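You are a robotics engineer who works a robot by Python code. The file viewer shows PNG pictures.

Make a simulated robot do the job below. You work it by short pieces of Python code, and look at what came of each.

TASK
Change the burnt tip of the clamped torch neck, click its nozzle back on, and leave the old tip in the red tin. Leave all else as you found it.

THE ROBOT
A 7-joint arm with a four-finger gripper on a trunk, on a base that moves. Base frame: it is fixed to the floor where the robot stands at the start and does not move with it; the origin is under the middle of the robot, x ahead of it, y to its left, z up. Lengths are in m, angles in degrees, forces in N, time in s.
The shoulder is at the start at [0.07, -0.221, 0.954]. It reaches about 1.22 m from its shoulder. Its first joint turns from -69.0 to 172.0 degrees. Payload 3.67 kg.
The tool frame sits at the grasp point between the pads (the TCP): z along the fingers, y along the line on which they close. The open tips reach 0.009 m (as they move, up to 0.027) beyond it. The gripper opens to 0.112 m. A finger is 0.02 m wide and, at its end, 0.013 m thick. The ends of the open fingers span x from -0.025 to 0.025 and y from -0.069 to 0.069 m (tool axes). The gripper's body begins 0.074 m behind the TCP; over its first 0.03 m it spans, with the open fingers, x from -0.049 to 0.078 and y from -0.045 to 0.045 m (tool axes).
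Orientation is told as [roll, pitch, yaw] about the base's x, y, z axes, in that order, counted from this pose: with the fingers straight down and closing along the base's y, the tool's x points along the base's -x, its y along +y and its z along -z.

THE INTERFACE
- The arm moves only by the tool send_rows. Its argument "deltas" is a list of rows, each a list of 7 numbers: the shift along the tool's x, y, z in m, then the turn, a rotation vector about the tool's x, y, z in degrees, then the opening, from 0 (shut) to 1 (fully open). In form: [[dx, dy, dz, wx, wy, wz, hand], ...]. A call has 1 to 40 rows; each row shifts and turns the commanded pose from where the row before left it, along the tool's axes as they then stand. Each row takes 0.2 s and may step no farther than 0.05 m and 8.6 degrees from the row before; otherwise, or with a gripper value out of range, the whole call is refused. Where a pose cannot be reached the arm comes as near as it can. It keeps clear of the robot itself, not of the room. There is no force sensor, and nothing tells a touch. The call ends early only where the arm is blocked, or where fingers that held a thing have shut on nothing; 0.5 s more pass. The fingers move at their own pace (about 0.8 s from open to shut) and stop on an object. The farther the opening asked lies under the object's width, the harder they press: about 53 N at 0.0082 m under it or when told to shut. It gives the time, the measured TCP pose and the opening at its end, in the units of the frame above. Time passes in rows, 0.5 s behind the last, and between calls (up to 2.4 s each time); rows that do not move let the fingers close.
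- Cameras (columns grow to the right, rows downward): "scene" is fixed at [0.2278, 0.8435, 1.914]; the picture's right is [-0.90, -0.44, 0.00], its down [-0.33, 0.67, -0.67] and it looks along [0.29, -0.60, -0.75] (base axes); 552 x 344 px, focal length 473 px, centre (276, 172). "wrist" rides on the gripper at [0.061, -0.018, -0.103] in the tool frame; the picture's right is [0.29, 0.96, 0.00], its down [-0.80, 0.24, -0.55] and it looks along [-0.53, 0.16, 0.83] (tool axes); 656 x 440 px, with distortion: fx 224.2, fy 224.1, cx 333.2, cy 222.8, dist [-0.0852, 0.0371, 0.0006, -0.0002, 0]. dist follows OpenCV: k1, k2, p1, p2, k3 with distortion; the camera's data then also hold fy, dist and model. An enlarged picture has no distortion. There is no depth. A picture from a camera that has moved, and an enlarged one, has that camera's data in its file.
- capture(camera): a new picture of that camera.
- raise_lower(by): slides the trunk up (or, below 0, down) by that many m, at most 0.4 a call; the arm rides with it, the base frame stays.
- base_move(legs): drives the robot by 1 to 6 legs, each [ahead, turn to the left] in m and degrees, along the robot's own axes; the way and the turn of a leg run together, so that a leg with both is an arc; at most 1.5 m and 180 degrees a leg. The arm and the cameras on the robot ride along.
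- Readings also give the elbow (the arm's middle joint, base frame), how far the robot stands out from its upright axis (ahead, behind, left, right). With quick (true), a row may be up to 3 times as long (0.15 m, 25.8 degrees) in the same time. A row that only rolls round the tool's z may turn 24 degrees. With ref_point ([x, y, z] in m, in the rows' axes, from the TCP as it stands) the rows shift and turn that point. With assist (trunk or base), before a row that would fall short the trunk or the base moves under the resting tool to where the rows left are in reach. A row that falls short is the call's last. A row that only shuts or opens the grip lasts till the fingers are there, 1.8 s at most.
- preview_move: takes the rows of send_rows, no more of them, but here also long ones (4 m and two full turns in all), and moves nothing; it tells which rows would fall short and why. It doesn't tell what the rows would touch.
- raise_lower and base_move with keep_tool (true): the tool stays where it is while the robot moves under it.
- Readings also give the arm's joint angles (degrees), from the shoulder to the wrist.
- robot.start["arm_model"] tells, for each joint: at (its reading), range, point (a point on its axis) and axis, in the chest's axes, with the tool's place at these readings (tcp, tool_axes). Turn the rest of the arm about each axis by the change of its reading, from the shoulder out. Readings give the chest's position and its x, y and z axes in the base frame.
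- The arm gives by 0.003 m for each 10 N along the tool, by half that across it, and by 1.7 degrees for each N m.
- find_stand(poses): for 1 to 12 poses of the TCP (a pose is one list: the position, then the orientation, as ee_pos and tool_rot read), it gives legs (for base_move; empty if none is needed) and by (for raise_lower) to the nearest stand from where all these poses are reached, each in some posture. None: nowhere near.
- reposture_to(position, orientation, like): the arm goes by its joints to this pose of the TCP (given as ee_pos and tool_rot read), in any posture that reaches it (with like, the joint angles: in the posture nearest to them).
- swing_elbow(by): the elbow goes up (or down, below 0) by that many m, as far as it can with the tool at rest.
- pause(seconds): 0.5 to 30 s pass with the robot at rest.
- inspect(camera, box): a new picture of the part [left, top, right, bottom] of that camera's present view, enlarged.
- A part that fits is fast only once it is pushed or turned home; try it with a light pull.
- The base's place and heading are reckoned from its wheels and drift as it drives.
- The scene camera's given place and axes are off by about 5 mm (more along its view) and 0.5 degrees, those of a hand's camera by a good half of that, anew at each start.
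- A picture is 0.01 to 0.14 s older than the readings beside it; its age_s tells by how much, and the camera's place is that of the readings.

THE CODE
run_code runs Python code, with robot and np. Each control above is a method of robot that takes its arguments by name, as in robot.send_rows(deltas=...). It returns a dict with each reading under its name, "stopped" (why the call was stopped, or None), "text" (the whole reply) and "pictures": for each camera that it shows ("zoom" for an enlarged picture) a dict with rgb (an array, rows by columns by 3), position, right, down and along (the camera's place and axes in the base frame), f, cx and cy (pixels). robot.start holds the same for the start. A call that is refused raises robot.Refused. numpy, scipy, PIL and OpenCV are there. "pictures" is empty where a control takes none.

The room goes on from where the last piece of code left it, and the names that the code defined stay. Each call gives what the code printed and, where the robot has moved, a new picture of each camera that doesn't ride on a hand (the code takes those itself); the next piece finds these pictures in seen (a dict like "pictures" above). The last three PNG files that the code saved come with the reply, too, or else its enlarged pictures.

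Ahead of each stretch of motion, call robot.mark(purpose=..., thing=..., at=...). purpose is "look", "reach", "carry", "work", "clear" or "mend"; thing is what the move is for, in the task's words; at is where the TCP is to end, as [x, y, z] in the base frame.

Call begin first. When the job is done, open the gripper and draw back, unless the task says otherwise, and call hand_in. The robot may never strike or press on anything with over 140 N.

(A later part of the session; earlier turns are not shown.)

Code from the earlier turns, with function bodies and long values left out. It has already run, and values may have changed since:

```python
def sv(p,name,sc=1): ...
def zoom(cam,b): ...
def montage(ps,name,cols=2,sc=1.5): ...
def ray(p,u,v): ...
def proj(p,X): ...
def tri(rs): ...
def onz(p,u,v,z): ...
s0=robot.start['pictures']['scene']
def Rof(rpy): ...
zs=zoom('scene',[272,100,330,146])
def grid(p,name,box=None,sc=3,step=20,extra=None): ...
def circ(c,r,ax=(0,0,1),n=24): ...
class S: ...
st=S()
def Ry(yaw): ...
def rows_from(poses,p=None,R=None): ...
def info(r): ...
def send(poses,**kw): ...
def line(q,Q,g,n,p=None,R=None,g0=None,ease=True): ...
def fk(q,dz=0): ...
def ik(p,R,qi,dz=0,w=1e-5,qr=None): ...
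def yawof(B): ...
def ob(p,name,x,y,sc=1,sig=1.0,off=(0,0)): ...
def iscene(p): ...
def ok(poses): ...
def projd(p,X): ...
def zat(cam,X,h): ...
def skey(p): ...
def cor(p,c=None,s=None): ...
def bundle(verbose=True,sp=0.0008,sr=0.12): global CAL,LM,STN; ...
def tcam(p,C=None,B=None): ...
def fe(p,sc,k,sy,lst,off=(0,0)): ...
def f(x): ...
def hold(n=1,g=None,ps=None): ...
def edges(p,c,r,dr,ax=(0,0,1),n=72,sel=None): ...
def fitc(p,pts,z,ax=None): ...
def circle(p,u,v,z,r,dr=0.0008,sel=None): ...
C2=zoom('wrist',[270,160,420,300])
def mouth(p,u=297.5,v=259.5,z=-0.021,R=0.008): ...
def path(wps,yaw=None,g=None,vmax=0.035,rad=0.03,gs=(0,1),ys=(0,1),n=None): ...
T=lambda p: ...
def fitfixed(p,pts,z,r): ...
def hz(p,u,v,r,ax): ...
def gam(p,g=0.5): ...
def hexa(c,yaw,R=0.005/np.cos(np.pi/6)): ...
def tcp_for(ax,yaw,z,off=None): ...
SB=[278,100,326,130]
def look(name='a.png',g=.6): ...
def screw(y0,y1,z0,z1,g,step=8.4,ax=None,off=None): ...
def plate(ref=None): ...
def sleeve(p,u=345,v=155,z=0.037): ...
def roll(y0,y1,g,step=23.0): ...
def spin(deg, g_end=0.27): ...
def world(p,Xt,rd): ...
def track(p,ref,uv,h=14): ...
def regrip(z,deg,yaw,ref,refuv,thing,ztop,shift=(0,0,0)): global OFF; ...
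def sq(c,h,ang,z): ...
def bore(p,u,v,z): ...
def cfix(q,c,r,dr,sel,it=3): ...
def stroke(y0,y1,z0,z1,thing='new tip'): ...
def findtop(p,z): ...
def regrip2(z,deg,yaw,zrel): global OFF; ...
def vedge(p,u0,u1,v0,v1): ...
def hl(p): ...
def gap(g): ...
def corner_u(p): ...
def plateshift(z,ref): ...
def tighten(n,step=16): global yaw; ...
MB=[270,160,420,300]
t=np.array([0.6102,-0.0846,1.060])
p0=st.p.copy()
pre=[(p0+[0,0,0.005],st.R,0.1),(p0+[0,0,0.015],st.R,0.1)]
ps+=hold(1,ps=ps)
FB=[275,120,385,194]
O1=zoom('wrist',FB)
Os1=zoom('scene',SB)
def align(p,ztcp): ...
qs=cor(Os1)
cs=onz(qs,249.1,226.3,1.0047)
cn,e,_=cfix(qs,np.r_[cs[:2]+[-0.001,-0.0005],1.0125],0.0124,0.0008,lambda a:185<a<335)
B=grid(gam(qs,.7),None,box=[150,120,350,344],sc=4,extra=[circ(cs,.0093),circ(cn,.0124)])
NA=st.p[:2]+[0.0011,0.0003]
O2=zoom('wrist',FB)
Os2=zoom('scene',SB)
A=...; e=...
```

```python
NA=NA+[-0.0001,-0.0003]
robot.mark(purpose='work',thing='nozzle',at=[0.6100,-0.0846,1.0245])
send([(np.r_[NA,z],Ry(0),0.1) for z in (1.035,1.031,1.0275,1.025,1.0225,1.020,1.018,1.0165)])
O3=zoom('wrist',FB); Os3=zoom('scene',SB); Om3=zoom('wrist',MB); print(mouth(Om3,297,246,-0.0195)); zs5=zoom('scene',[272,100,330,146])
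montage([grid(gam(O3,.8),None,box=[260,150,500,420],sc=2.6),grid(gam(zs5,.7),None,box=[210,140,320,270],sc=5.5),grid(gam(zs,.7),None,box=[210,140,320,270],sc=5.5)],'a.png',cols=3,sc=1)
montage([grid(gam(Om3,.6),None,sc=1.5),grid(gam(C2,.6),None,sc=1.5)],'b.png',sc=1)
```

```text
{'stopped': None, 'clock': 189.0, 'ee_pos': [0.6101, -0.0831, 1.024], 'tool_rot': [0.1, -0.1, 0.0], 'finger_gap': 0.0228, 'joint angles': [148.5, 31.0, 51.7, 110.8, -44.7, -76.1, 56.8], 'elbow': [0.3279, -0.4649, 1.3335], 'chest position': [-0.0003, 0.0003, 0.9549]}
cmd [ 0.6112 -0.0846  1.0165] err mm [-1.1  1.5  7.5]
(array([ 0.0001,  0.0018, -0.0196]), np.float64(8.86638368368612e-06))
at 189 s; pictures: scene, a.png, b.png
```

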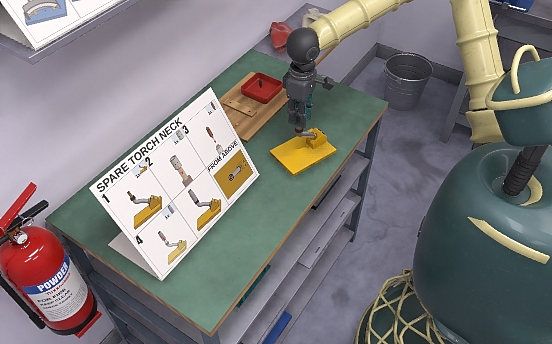

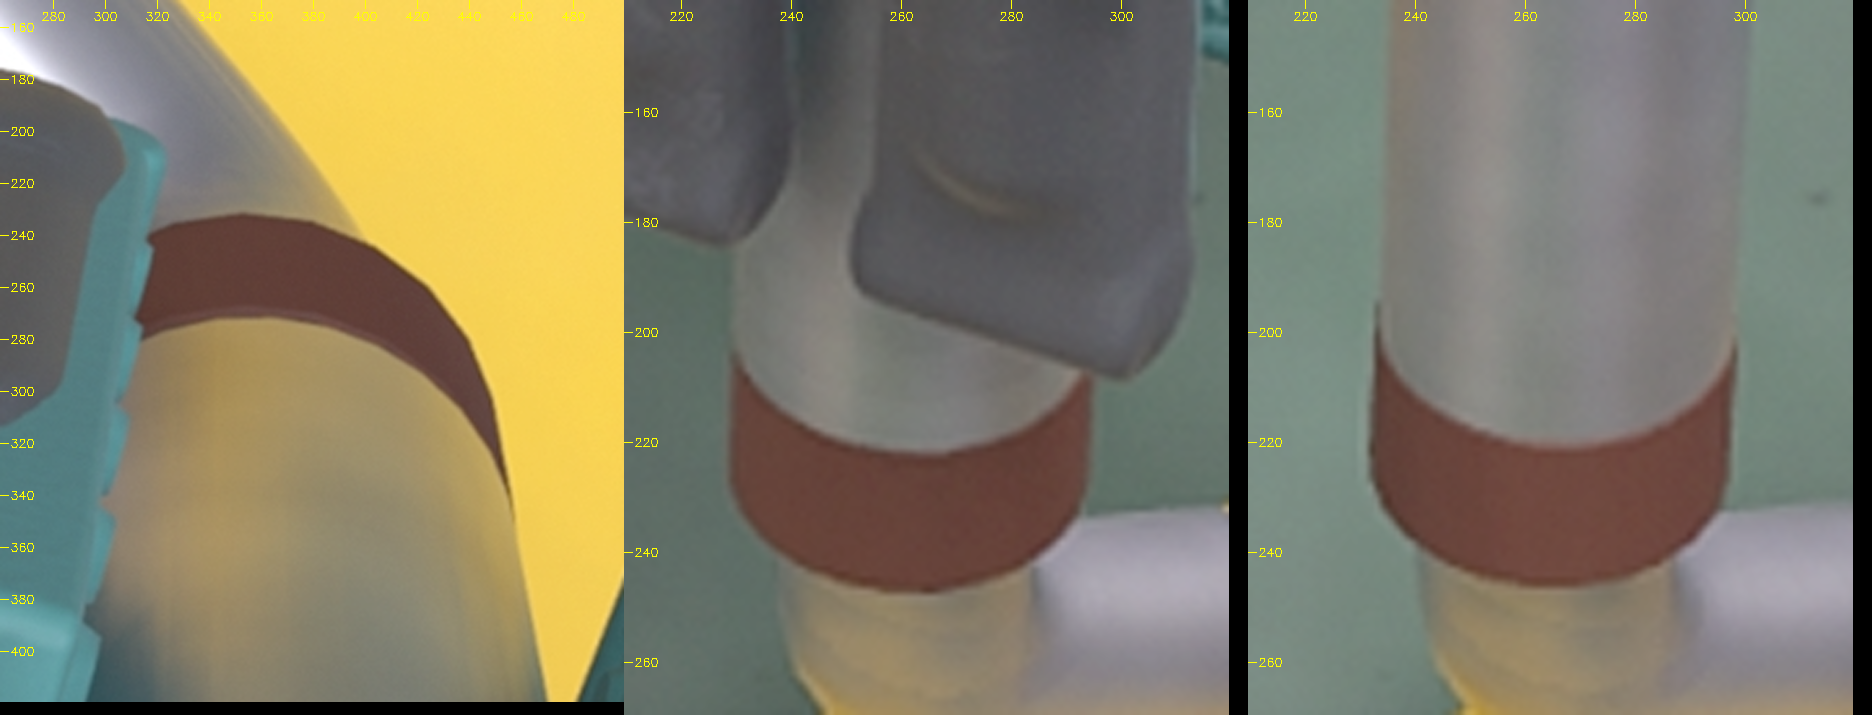

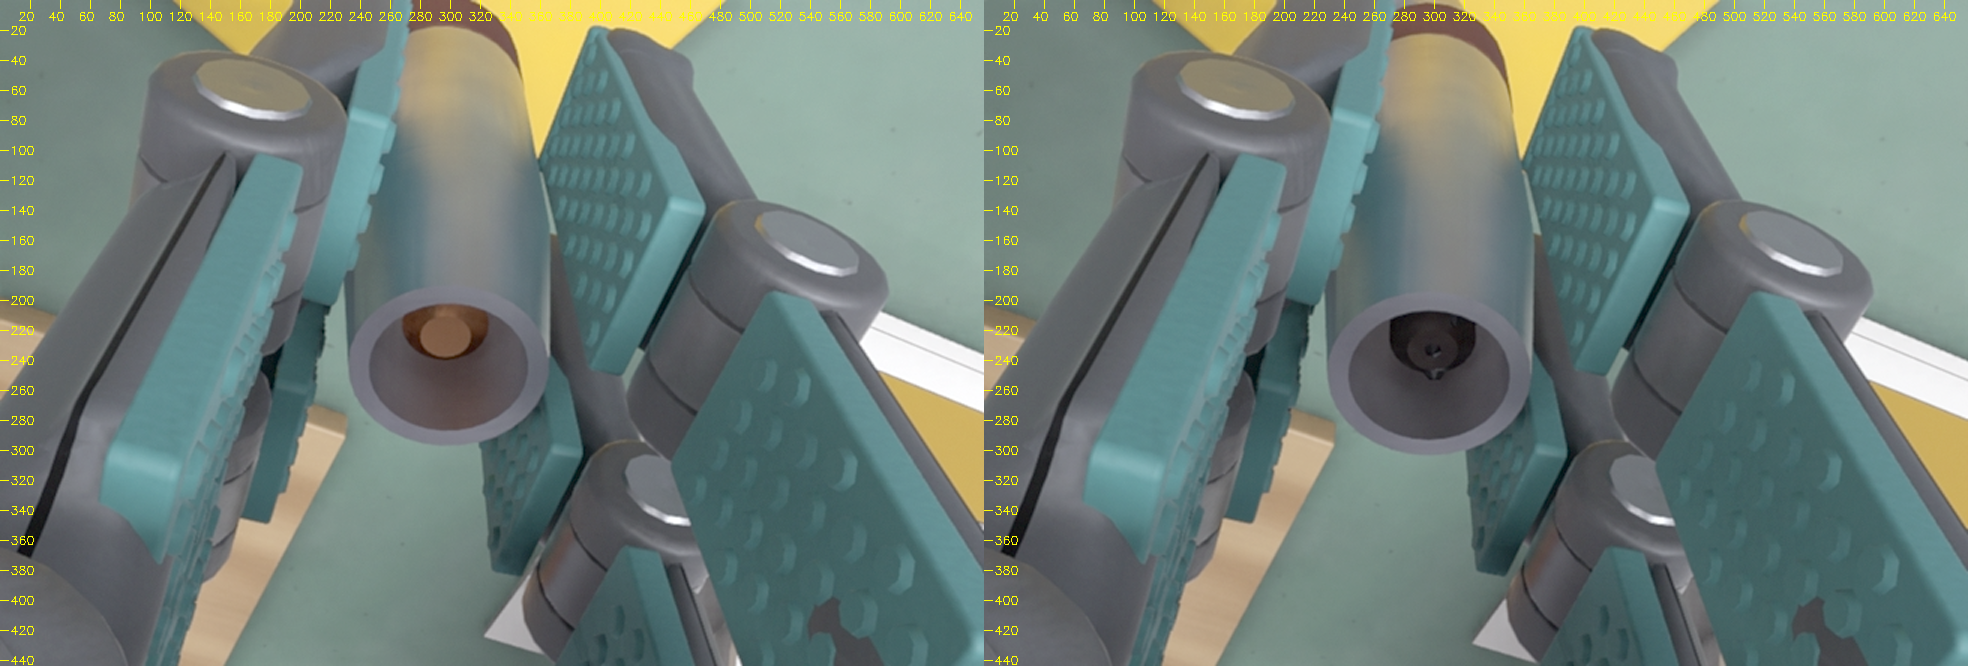

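```python
def joint():
    a=zoom('wrist',FB); b=zoom('scene',[286,118,314,136]); m=mouth(zoom('wrist',MB),297,246,-0.0195)[0]
    w=[vedge(a,348,364,222,242),vedge(a,348,364,269,281)]
    qs=cor(b); u,v1=proj(qs,[0.6104-0.0047,-0.0823+0.0115,0.9774]); u2,v2=proj(qs,[0.6104-0.0047,-0.0823+0.0116,0.9643])
    s=[vedge(b,int(u)-6,int(u)+6,int(v1)-14,int(v1)+10),vedge(b,int(u2)-6,int(u2)+6,int(v2)-12,int(v2)+10)]
    print('wrist collar,foot',np.round(w,2),'scene foot,collar',np.round(s,2),'mouth',m*1e3); return a,b
PJ=[joint()]
robot.mark(purpose='work',thing='nozzle',at=[0.6100,-0.0846,1.0245])
send([(np.r_[NA,1.019],Ry(0),0.1)]); PJ.append(joint())
montage([grid(gam(p[1],.7),None,sc=1.6) for p in PJ],'a.png',sc=1)
```

```text
wrist collar,foot [231.99 272.04] scene foot,collar [214.89 269.15] mouth [  0.0681   1.8497 -19.6196]
{'stopped': None, 'clock': 189.4, 'ee_pos': [0.6102, -0.0831, 1.024], 'tool_rot': [0.1, 0.0, 0.0], 'finger_gap': 0.0228, 'joint angles': [148.1, 31.3, 52.3, 110.7, -45.0, -76.5, 57.1], 'elbow': [0.335, -0.4684, 1.3296], 'chest position': [0.0001, 0.0002, 0.9546]}
cmd [ 0.6112 -0.0846  1.019 ] err mm [-1.   1.5  5. ]
wrist collar,foot [232.21 272.03] scene foot,collar [214.91 269.17] mouth [  0.0754   1.8455 -19.625 ]
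at 189 s; pictures: scene, a.png
```

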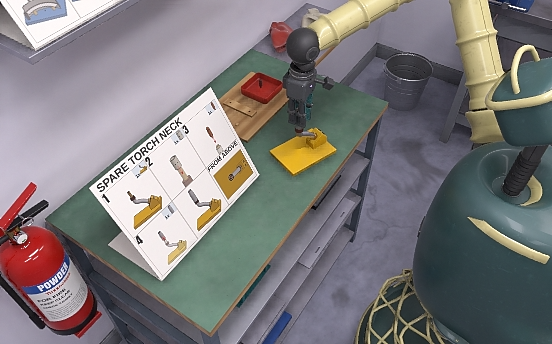

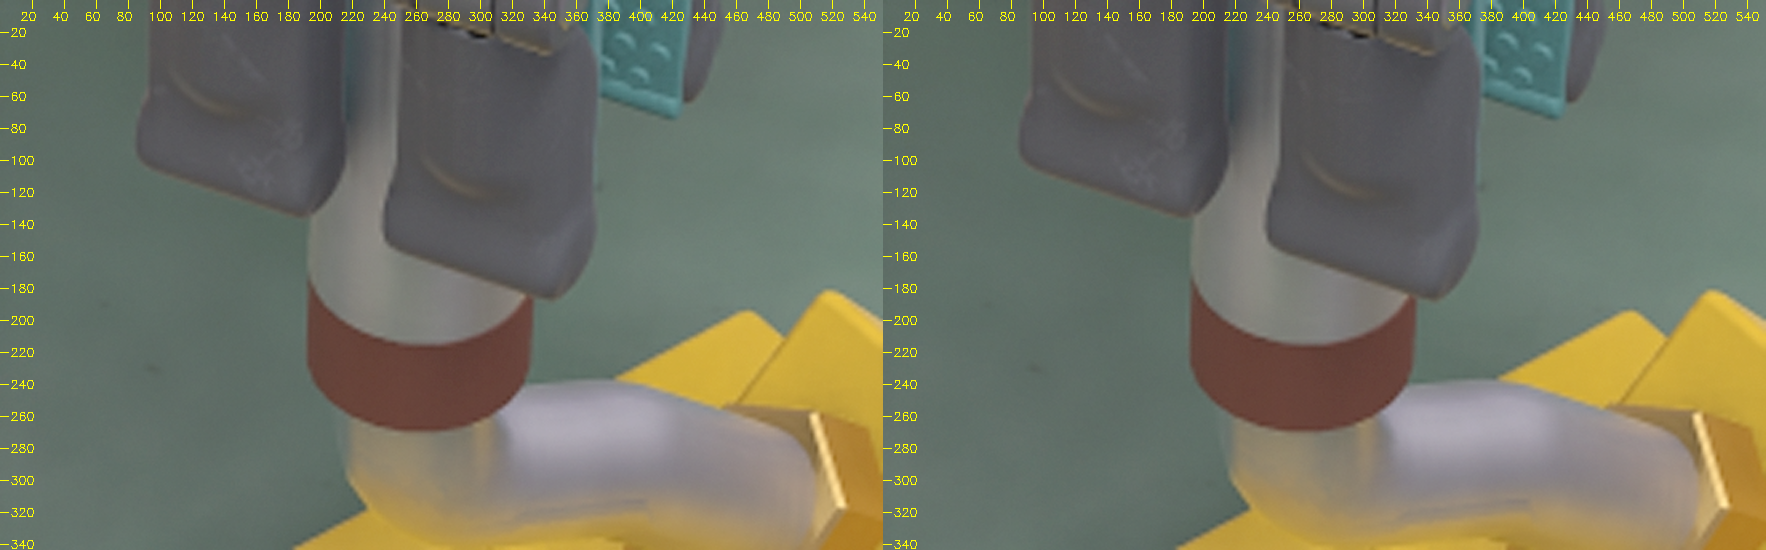

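```python
def jm(a,b):
    qs=cor(b); u,v1=proj(qs,[0.6104-0.0047,-0.0823+0.0115,0.9774]); return vedge(b,int(u)-6,int(u)+6,int(v1)-14,int(v1)+10)
for zz in (1.0215,1.0235,1.0252):
    send([(np.r_[NA,zz],Ry(0),0.1)]); PJ.append(joint())
    if abs(jm(*PJ[-1])-214.9)>0.6: break
montage([grid(gam(p[1],.7),None,sc=1.6) for p in (PJ[0],PJ[-1])],'a.png',sc=1)
```

```text
{'stopped': None, 'clock': 189.8, 'ee_pos': [0.6103, -0.0831, 1.024], 'tool_rot': [0.1, 0.1, 0.0], 'finger_gap': 0.0228, 'joint angles': [148.1, 31.2, 52.3, 110.6, -44.9, -76.6, 57.0], 'elbow': [0.3315, -0.4671, 1.3312], 'chest position': [0.0, 0.0002, 0.9546]}
cmd [ 0.6112 -0.0846  1.0215] err mm [-0.9  1.5  2.5]
wrist collar,foot [232.47 271.95] scene foot,collar [214.88 269.19] mouth [  0.0834   1.8428 -19.6374]
{'stopped': None, 'clock': 190.3, 'ee_pos': [0.6103, -0.0831, 1.024], 'tool_rot': [0.1, 0.1, 0.0], 'finger_gap': 0.0228, 'joint angles': [148.1, 31.2, 52.2, 110.7, -44.9, -76.5, 57.0], 'elbow': [0.3315, -0.4663, 1.3358], 'chest position': [-0.0005, 0.0009, 0.9543]}
cmd [ 0.6112 -0.0846  1.0235] err mm [-0.9  1.5  0.5]
wrist collar,foot [232.56 271.93] scene foot,collar [214.88 269.21] mouth [  0.1007   1.8367 -19.6591]
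{'stopped': None, 'clock': 190.6, 'ee_pos': [0.6103, -0.0831, 1.024], 'tool_rot': [0.1, 0.1, 0.0], 'finger_gap': 0.0228, 'joint angles': [148.2, 31.2, 52.2, 110.7, -44.8, -76.5, 57.0], 'elbow': [0.3317, -0.4652, 1.3312], 'chest position': [-0.0004, 0.0009, 0.9544]}
cmd [ 0.6112 -0.0846  1.0252] err mm [-0.9  1.5 -1.2]
wrist collar,foot [232.52 271.95] scene foot,collar [214.93 269.18] mouth [  0.1028   1.8366 -19.6612]
at 191 s; pictures: scene, a.png
```

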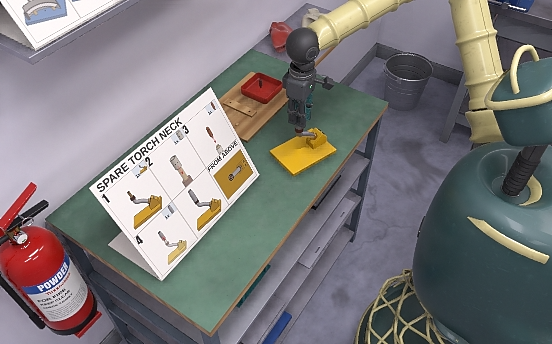

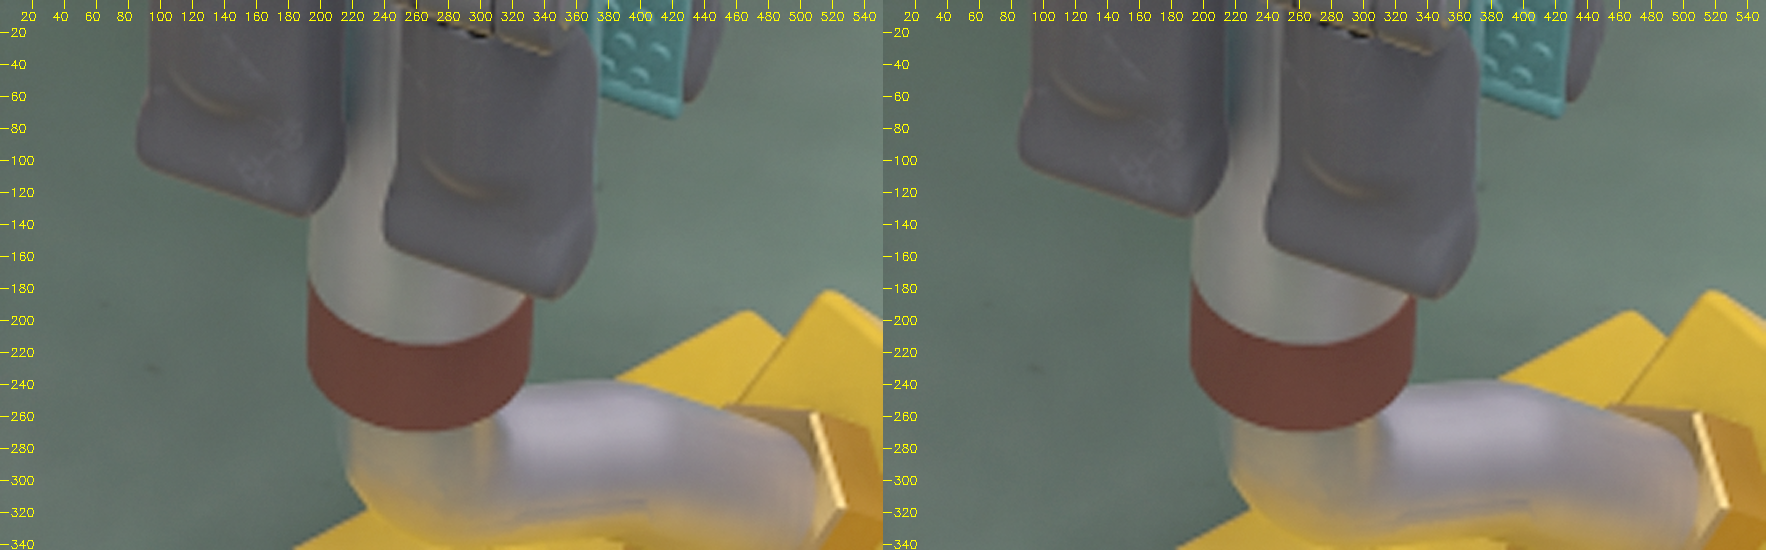

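```python
send([(np.r_[NA,1.0262],Ry(0),0.1),(np.r_[NA,1.0272],Ry(0),0.1)]); PJ.append(joint())
montage([grid(gam(p[1],.7),None,sc=1.6) for p in (PJ[0],PJ[-1])],'a.png',sc=1)
```

```text
{'stopped': None, 'clock': 191.1, 'ee_pos': [0.6104, -0.0832, 1.024], 'tool_rot': [0.2, 0.2, 0.0], 'finger_gap': 0.0228, 'joint angles': [148.2, 31.2, 52.2, 110.7, -44.7, -76.5, 56.9], 'elbow': [0.3317, -0.4652, 1.3312], 'chest position': [-0.0002, 0.0009, 0.9543]}
cmd [ 0.6112 -0.0846  1.0272] err mm [-0.8  1.4 -3.2]
wrist collar,foot [232.67 271.87] scene foot,collar [214.77 269.23] mouth [  0.0611   1.8516 -19.6085]
at 191 s; pictures: scene, a.png
```

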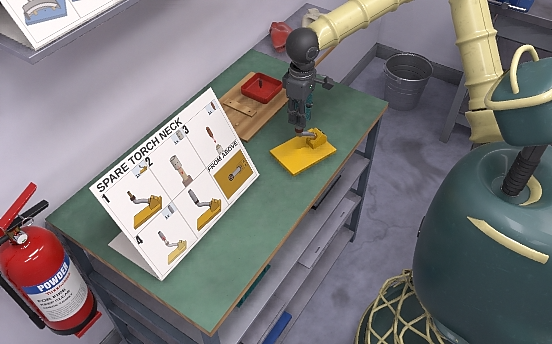

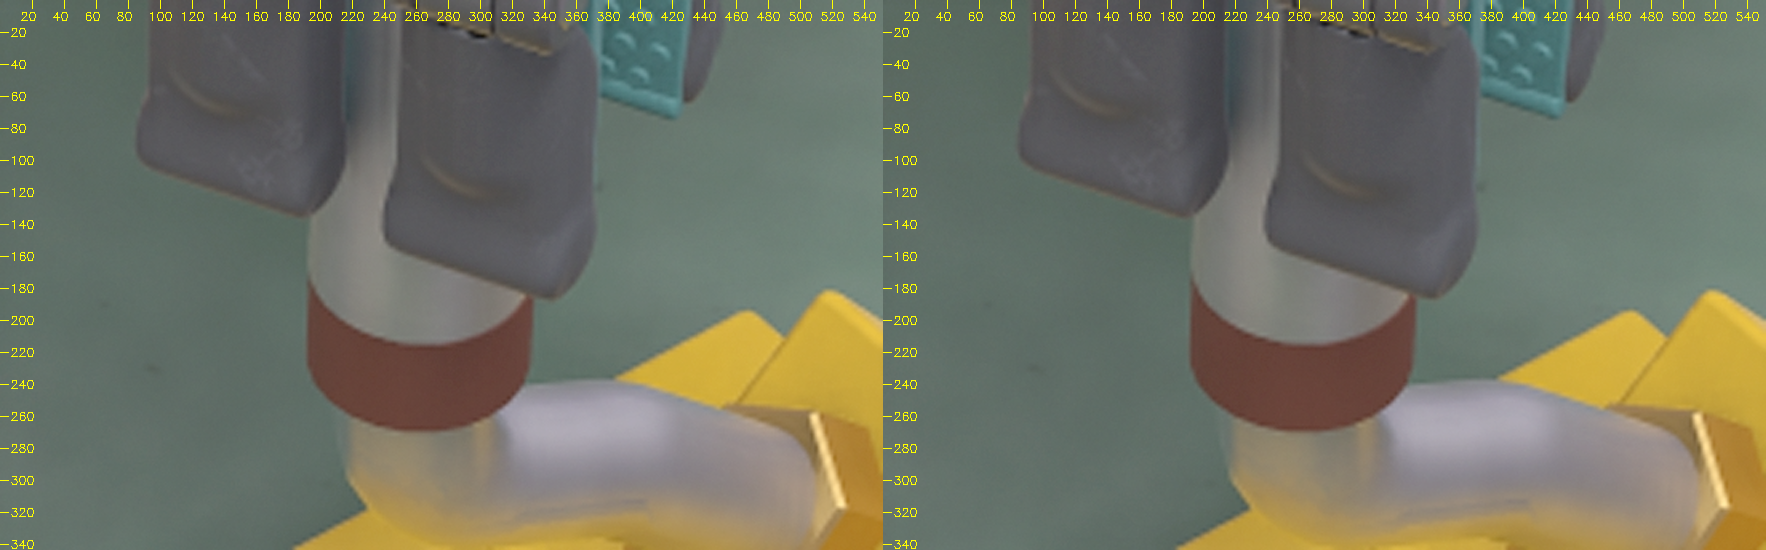

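```python
robot.mark(purpose='clear',thing='nozzle',at=[0.56,-0.22,1.14])
send(hold(1,0.5)); PJ.append(joint())
montage([grid(gam(p[1],.7),None,sc=1.6) for p in (PJ[0],PJ[-1])],'a.png',sc=1)
```

```text
{'stopped': None, 'clock': 191.9, 'ee_pos': [0.6111, -0.0842, 1.0276], 'tool_rot': [0.2, 0.1, 0.0], 'finger_gap': 0.0562, 'joint angles': [148.3, 31.3, 52.3, 110.3, -44.5, -76.9, 56.7], 'elbow': [0.3302, -0.4653, 1.3331], 'chest position': [-0.0006, 0.0008, 0.9545]}
cmd [ 0.6112 -0.0846  1.0272] err mm [-0.1  0.4  0.4]
wrist collar,foot [222.54 277.28] scene foot,collar [214.42 269.19] mouth [  0.7819   1.7518 -18.8609]
at 192 s; pictures: scene, a.png
```

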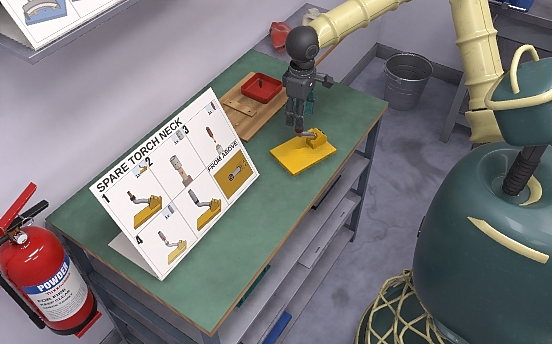

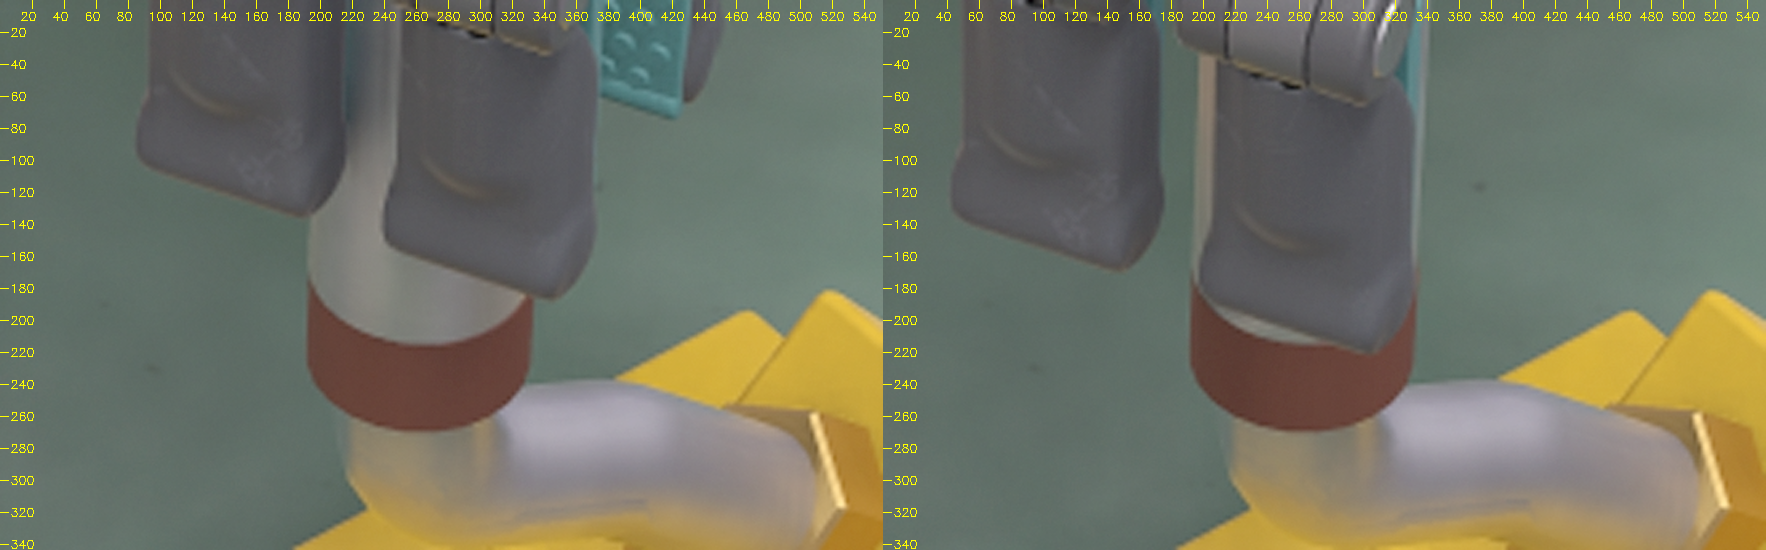

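```python
ps=path([st.p+[0,0,0.095],[0.59,-0.24,1.15]],g=1.0,rad=0.03,gs=(0,0.6)); ok(ps)
robot.mark(purpose='clear',thing='nozzle',at=[0.59,-0.24,1.15])
send(ps)
zf=zoom('scene',[272,100,330,146]); tf=zoom('scene',[210,65,305,145]); sf=robot.capture(camera='scene')['pictures']['scene']
d=np.clip(128+2*(sf['rgb'].astype(int)-s0['rgb']),0,255).astype(np.uint8)
montage([zs,zf,z_tin,tf,sf,d],'a.png',sc=1.5)
for g,u in ((zs,272),(zf,269)): print(vedge(g,u-3,u+3,45,52),vedge(g,u-9,u-3,214,228),vedge(g,u-10,u-4,240,253))
print(plateshift(zoom('scene',[265,95,345,180]),z_torch))
sv(zat('wrist',[0.85,-0.30,0.88],45),'b.png',1.3)
```

```text
{'stopped': None, 'clock': 194.3, 'ee_pos': [0.5881, -0.2381, 1.1502], 'tool_rot': [0.0, -0.1, 0.0], 'finger_gap': 0.1121, 'joint angles': [157.8, 44.3, 50.7, 105.4, -44.8, -94.2, 46.3], 'elbow': [0.2404, -0.5678, 1.3096], 'chest position': [-0.0007, 0.0007, 0.9548]}
cmd [ 0.59 -0.24  1.15] err mm [-1.9  1.9  0.2]
49.479421778304456 220.83439146136683 246.33631552270825
50.49488370360252 221.8508215972576 247.46849118260184
[array([-1.5342,  0.153 ]), array([-1.881 ,  0.3267]), array([-1.4109,  0.8166])]
at 194 s; pictures: scene, a.png, b.png
```

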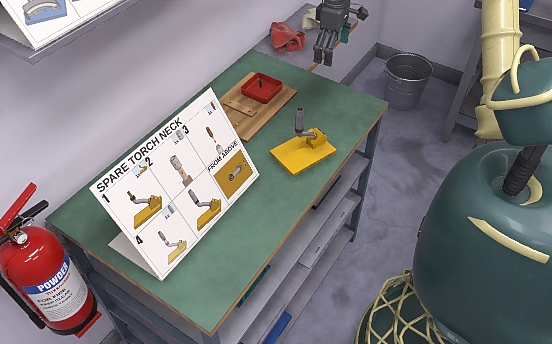

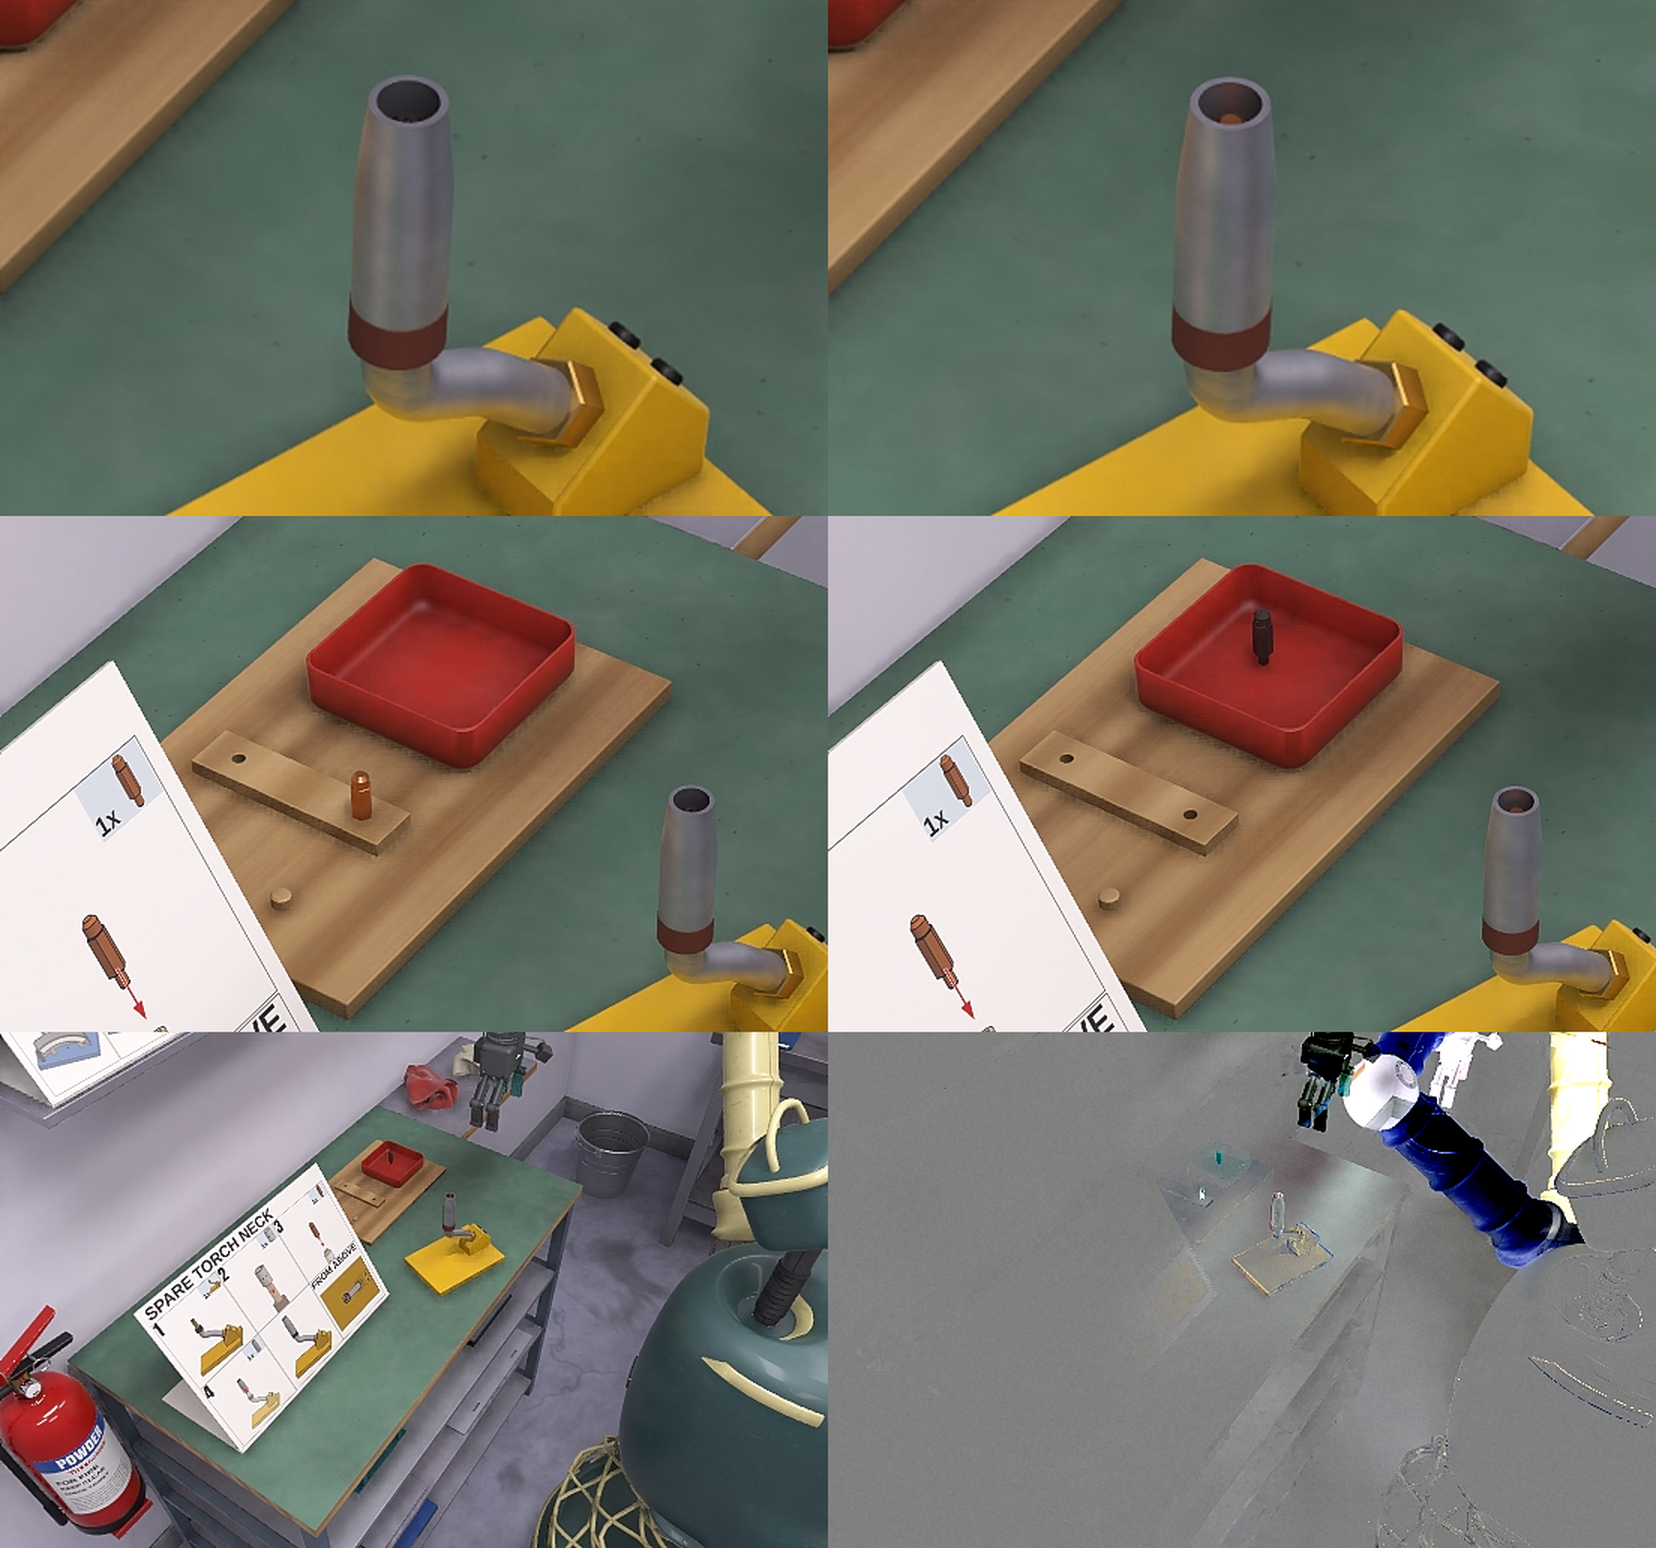

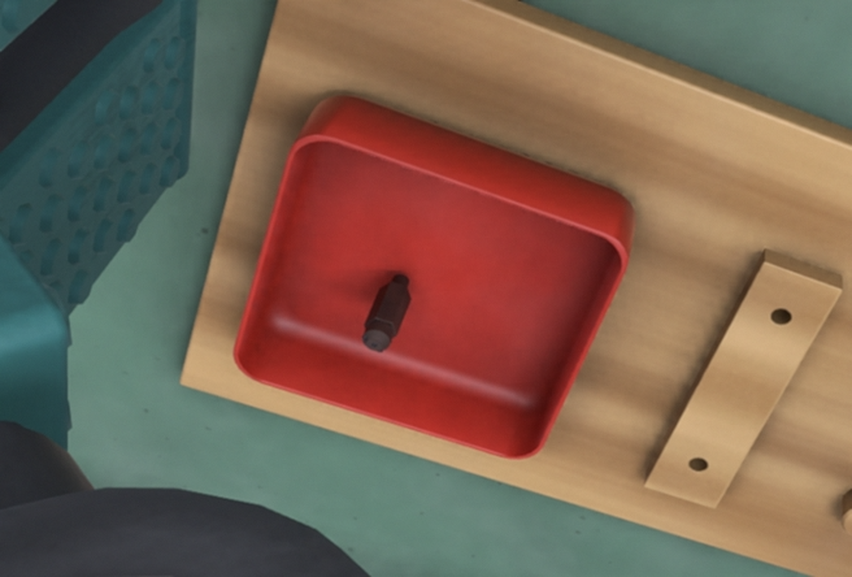

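Request:
hand_in()

```text
Handed in.
```

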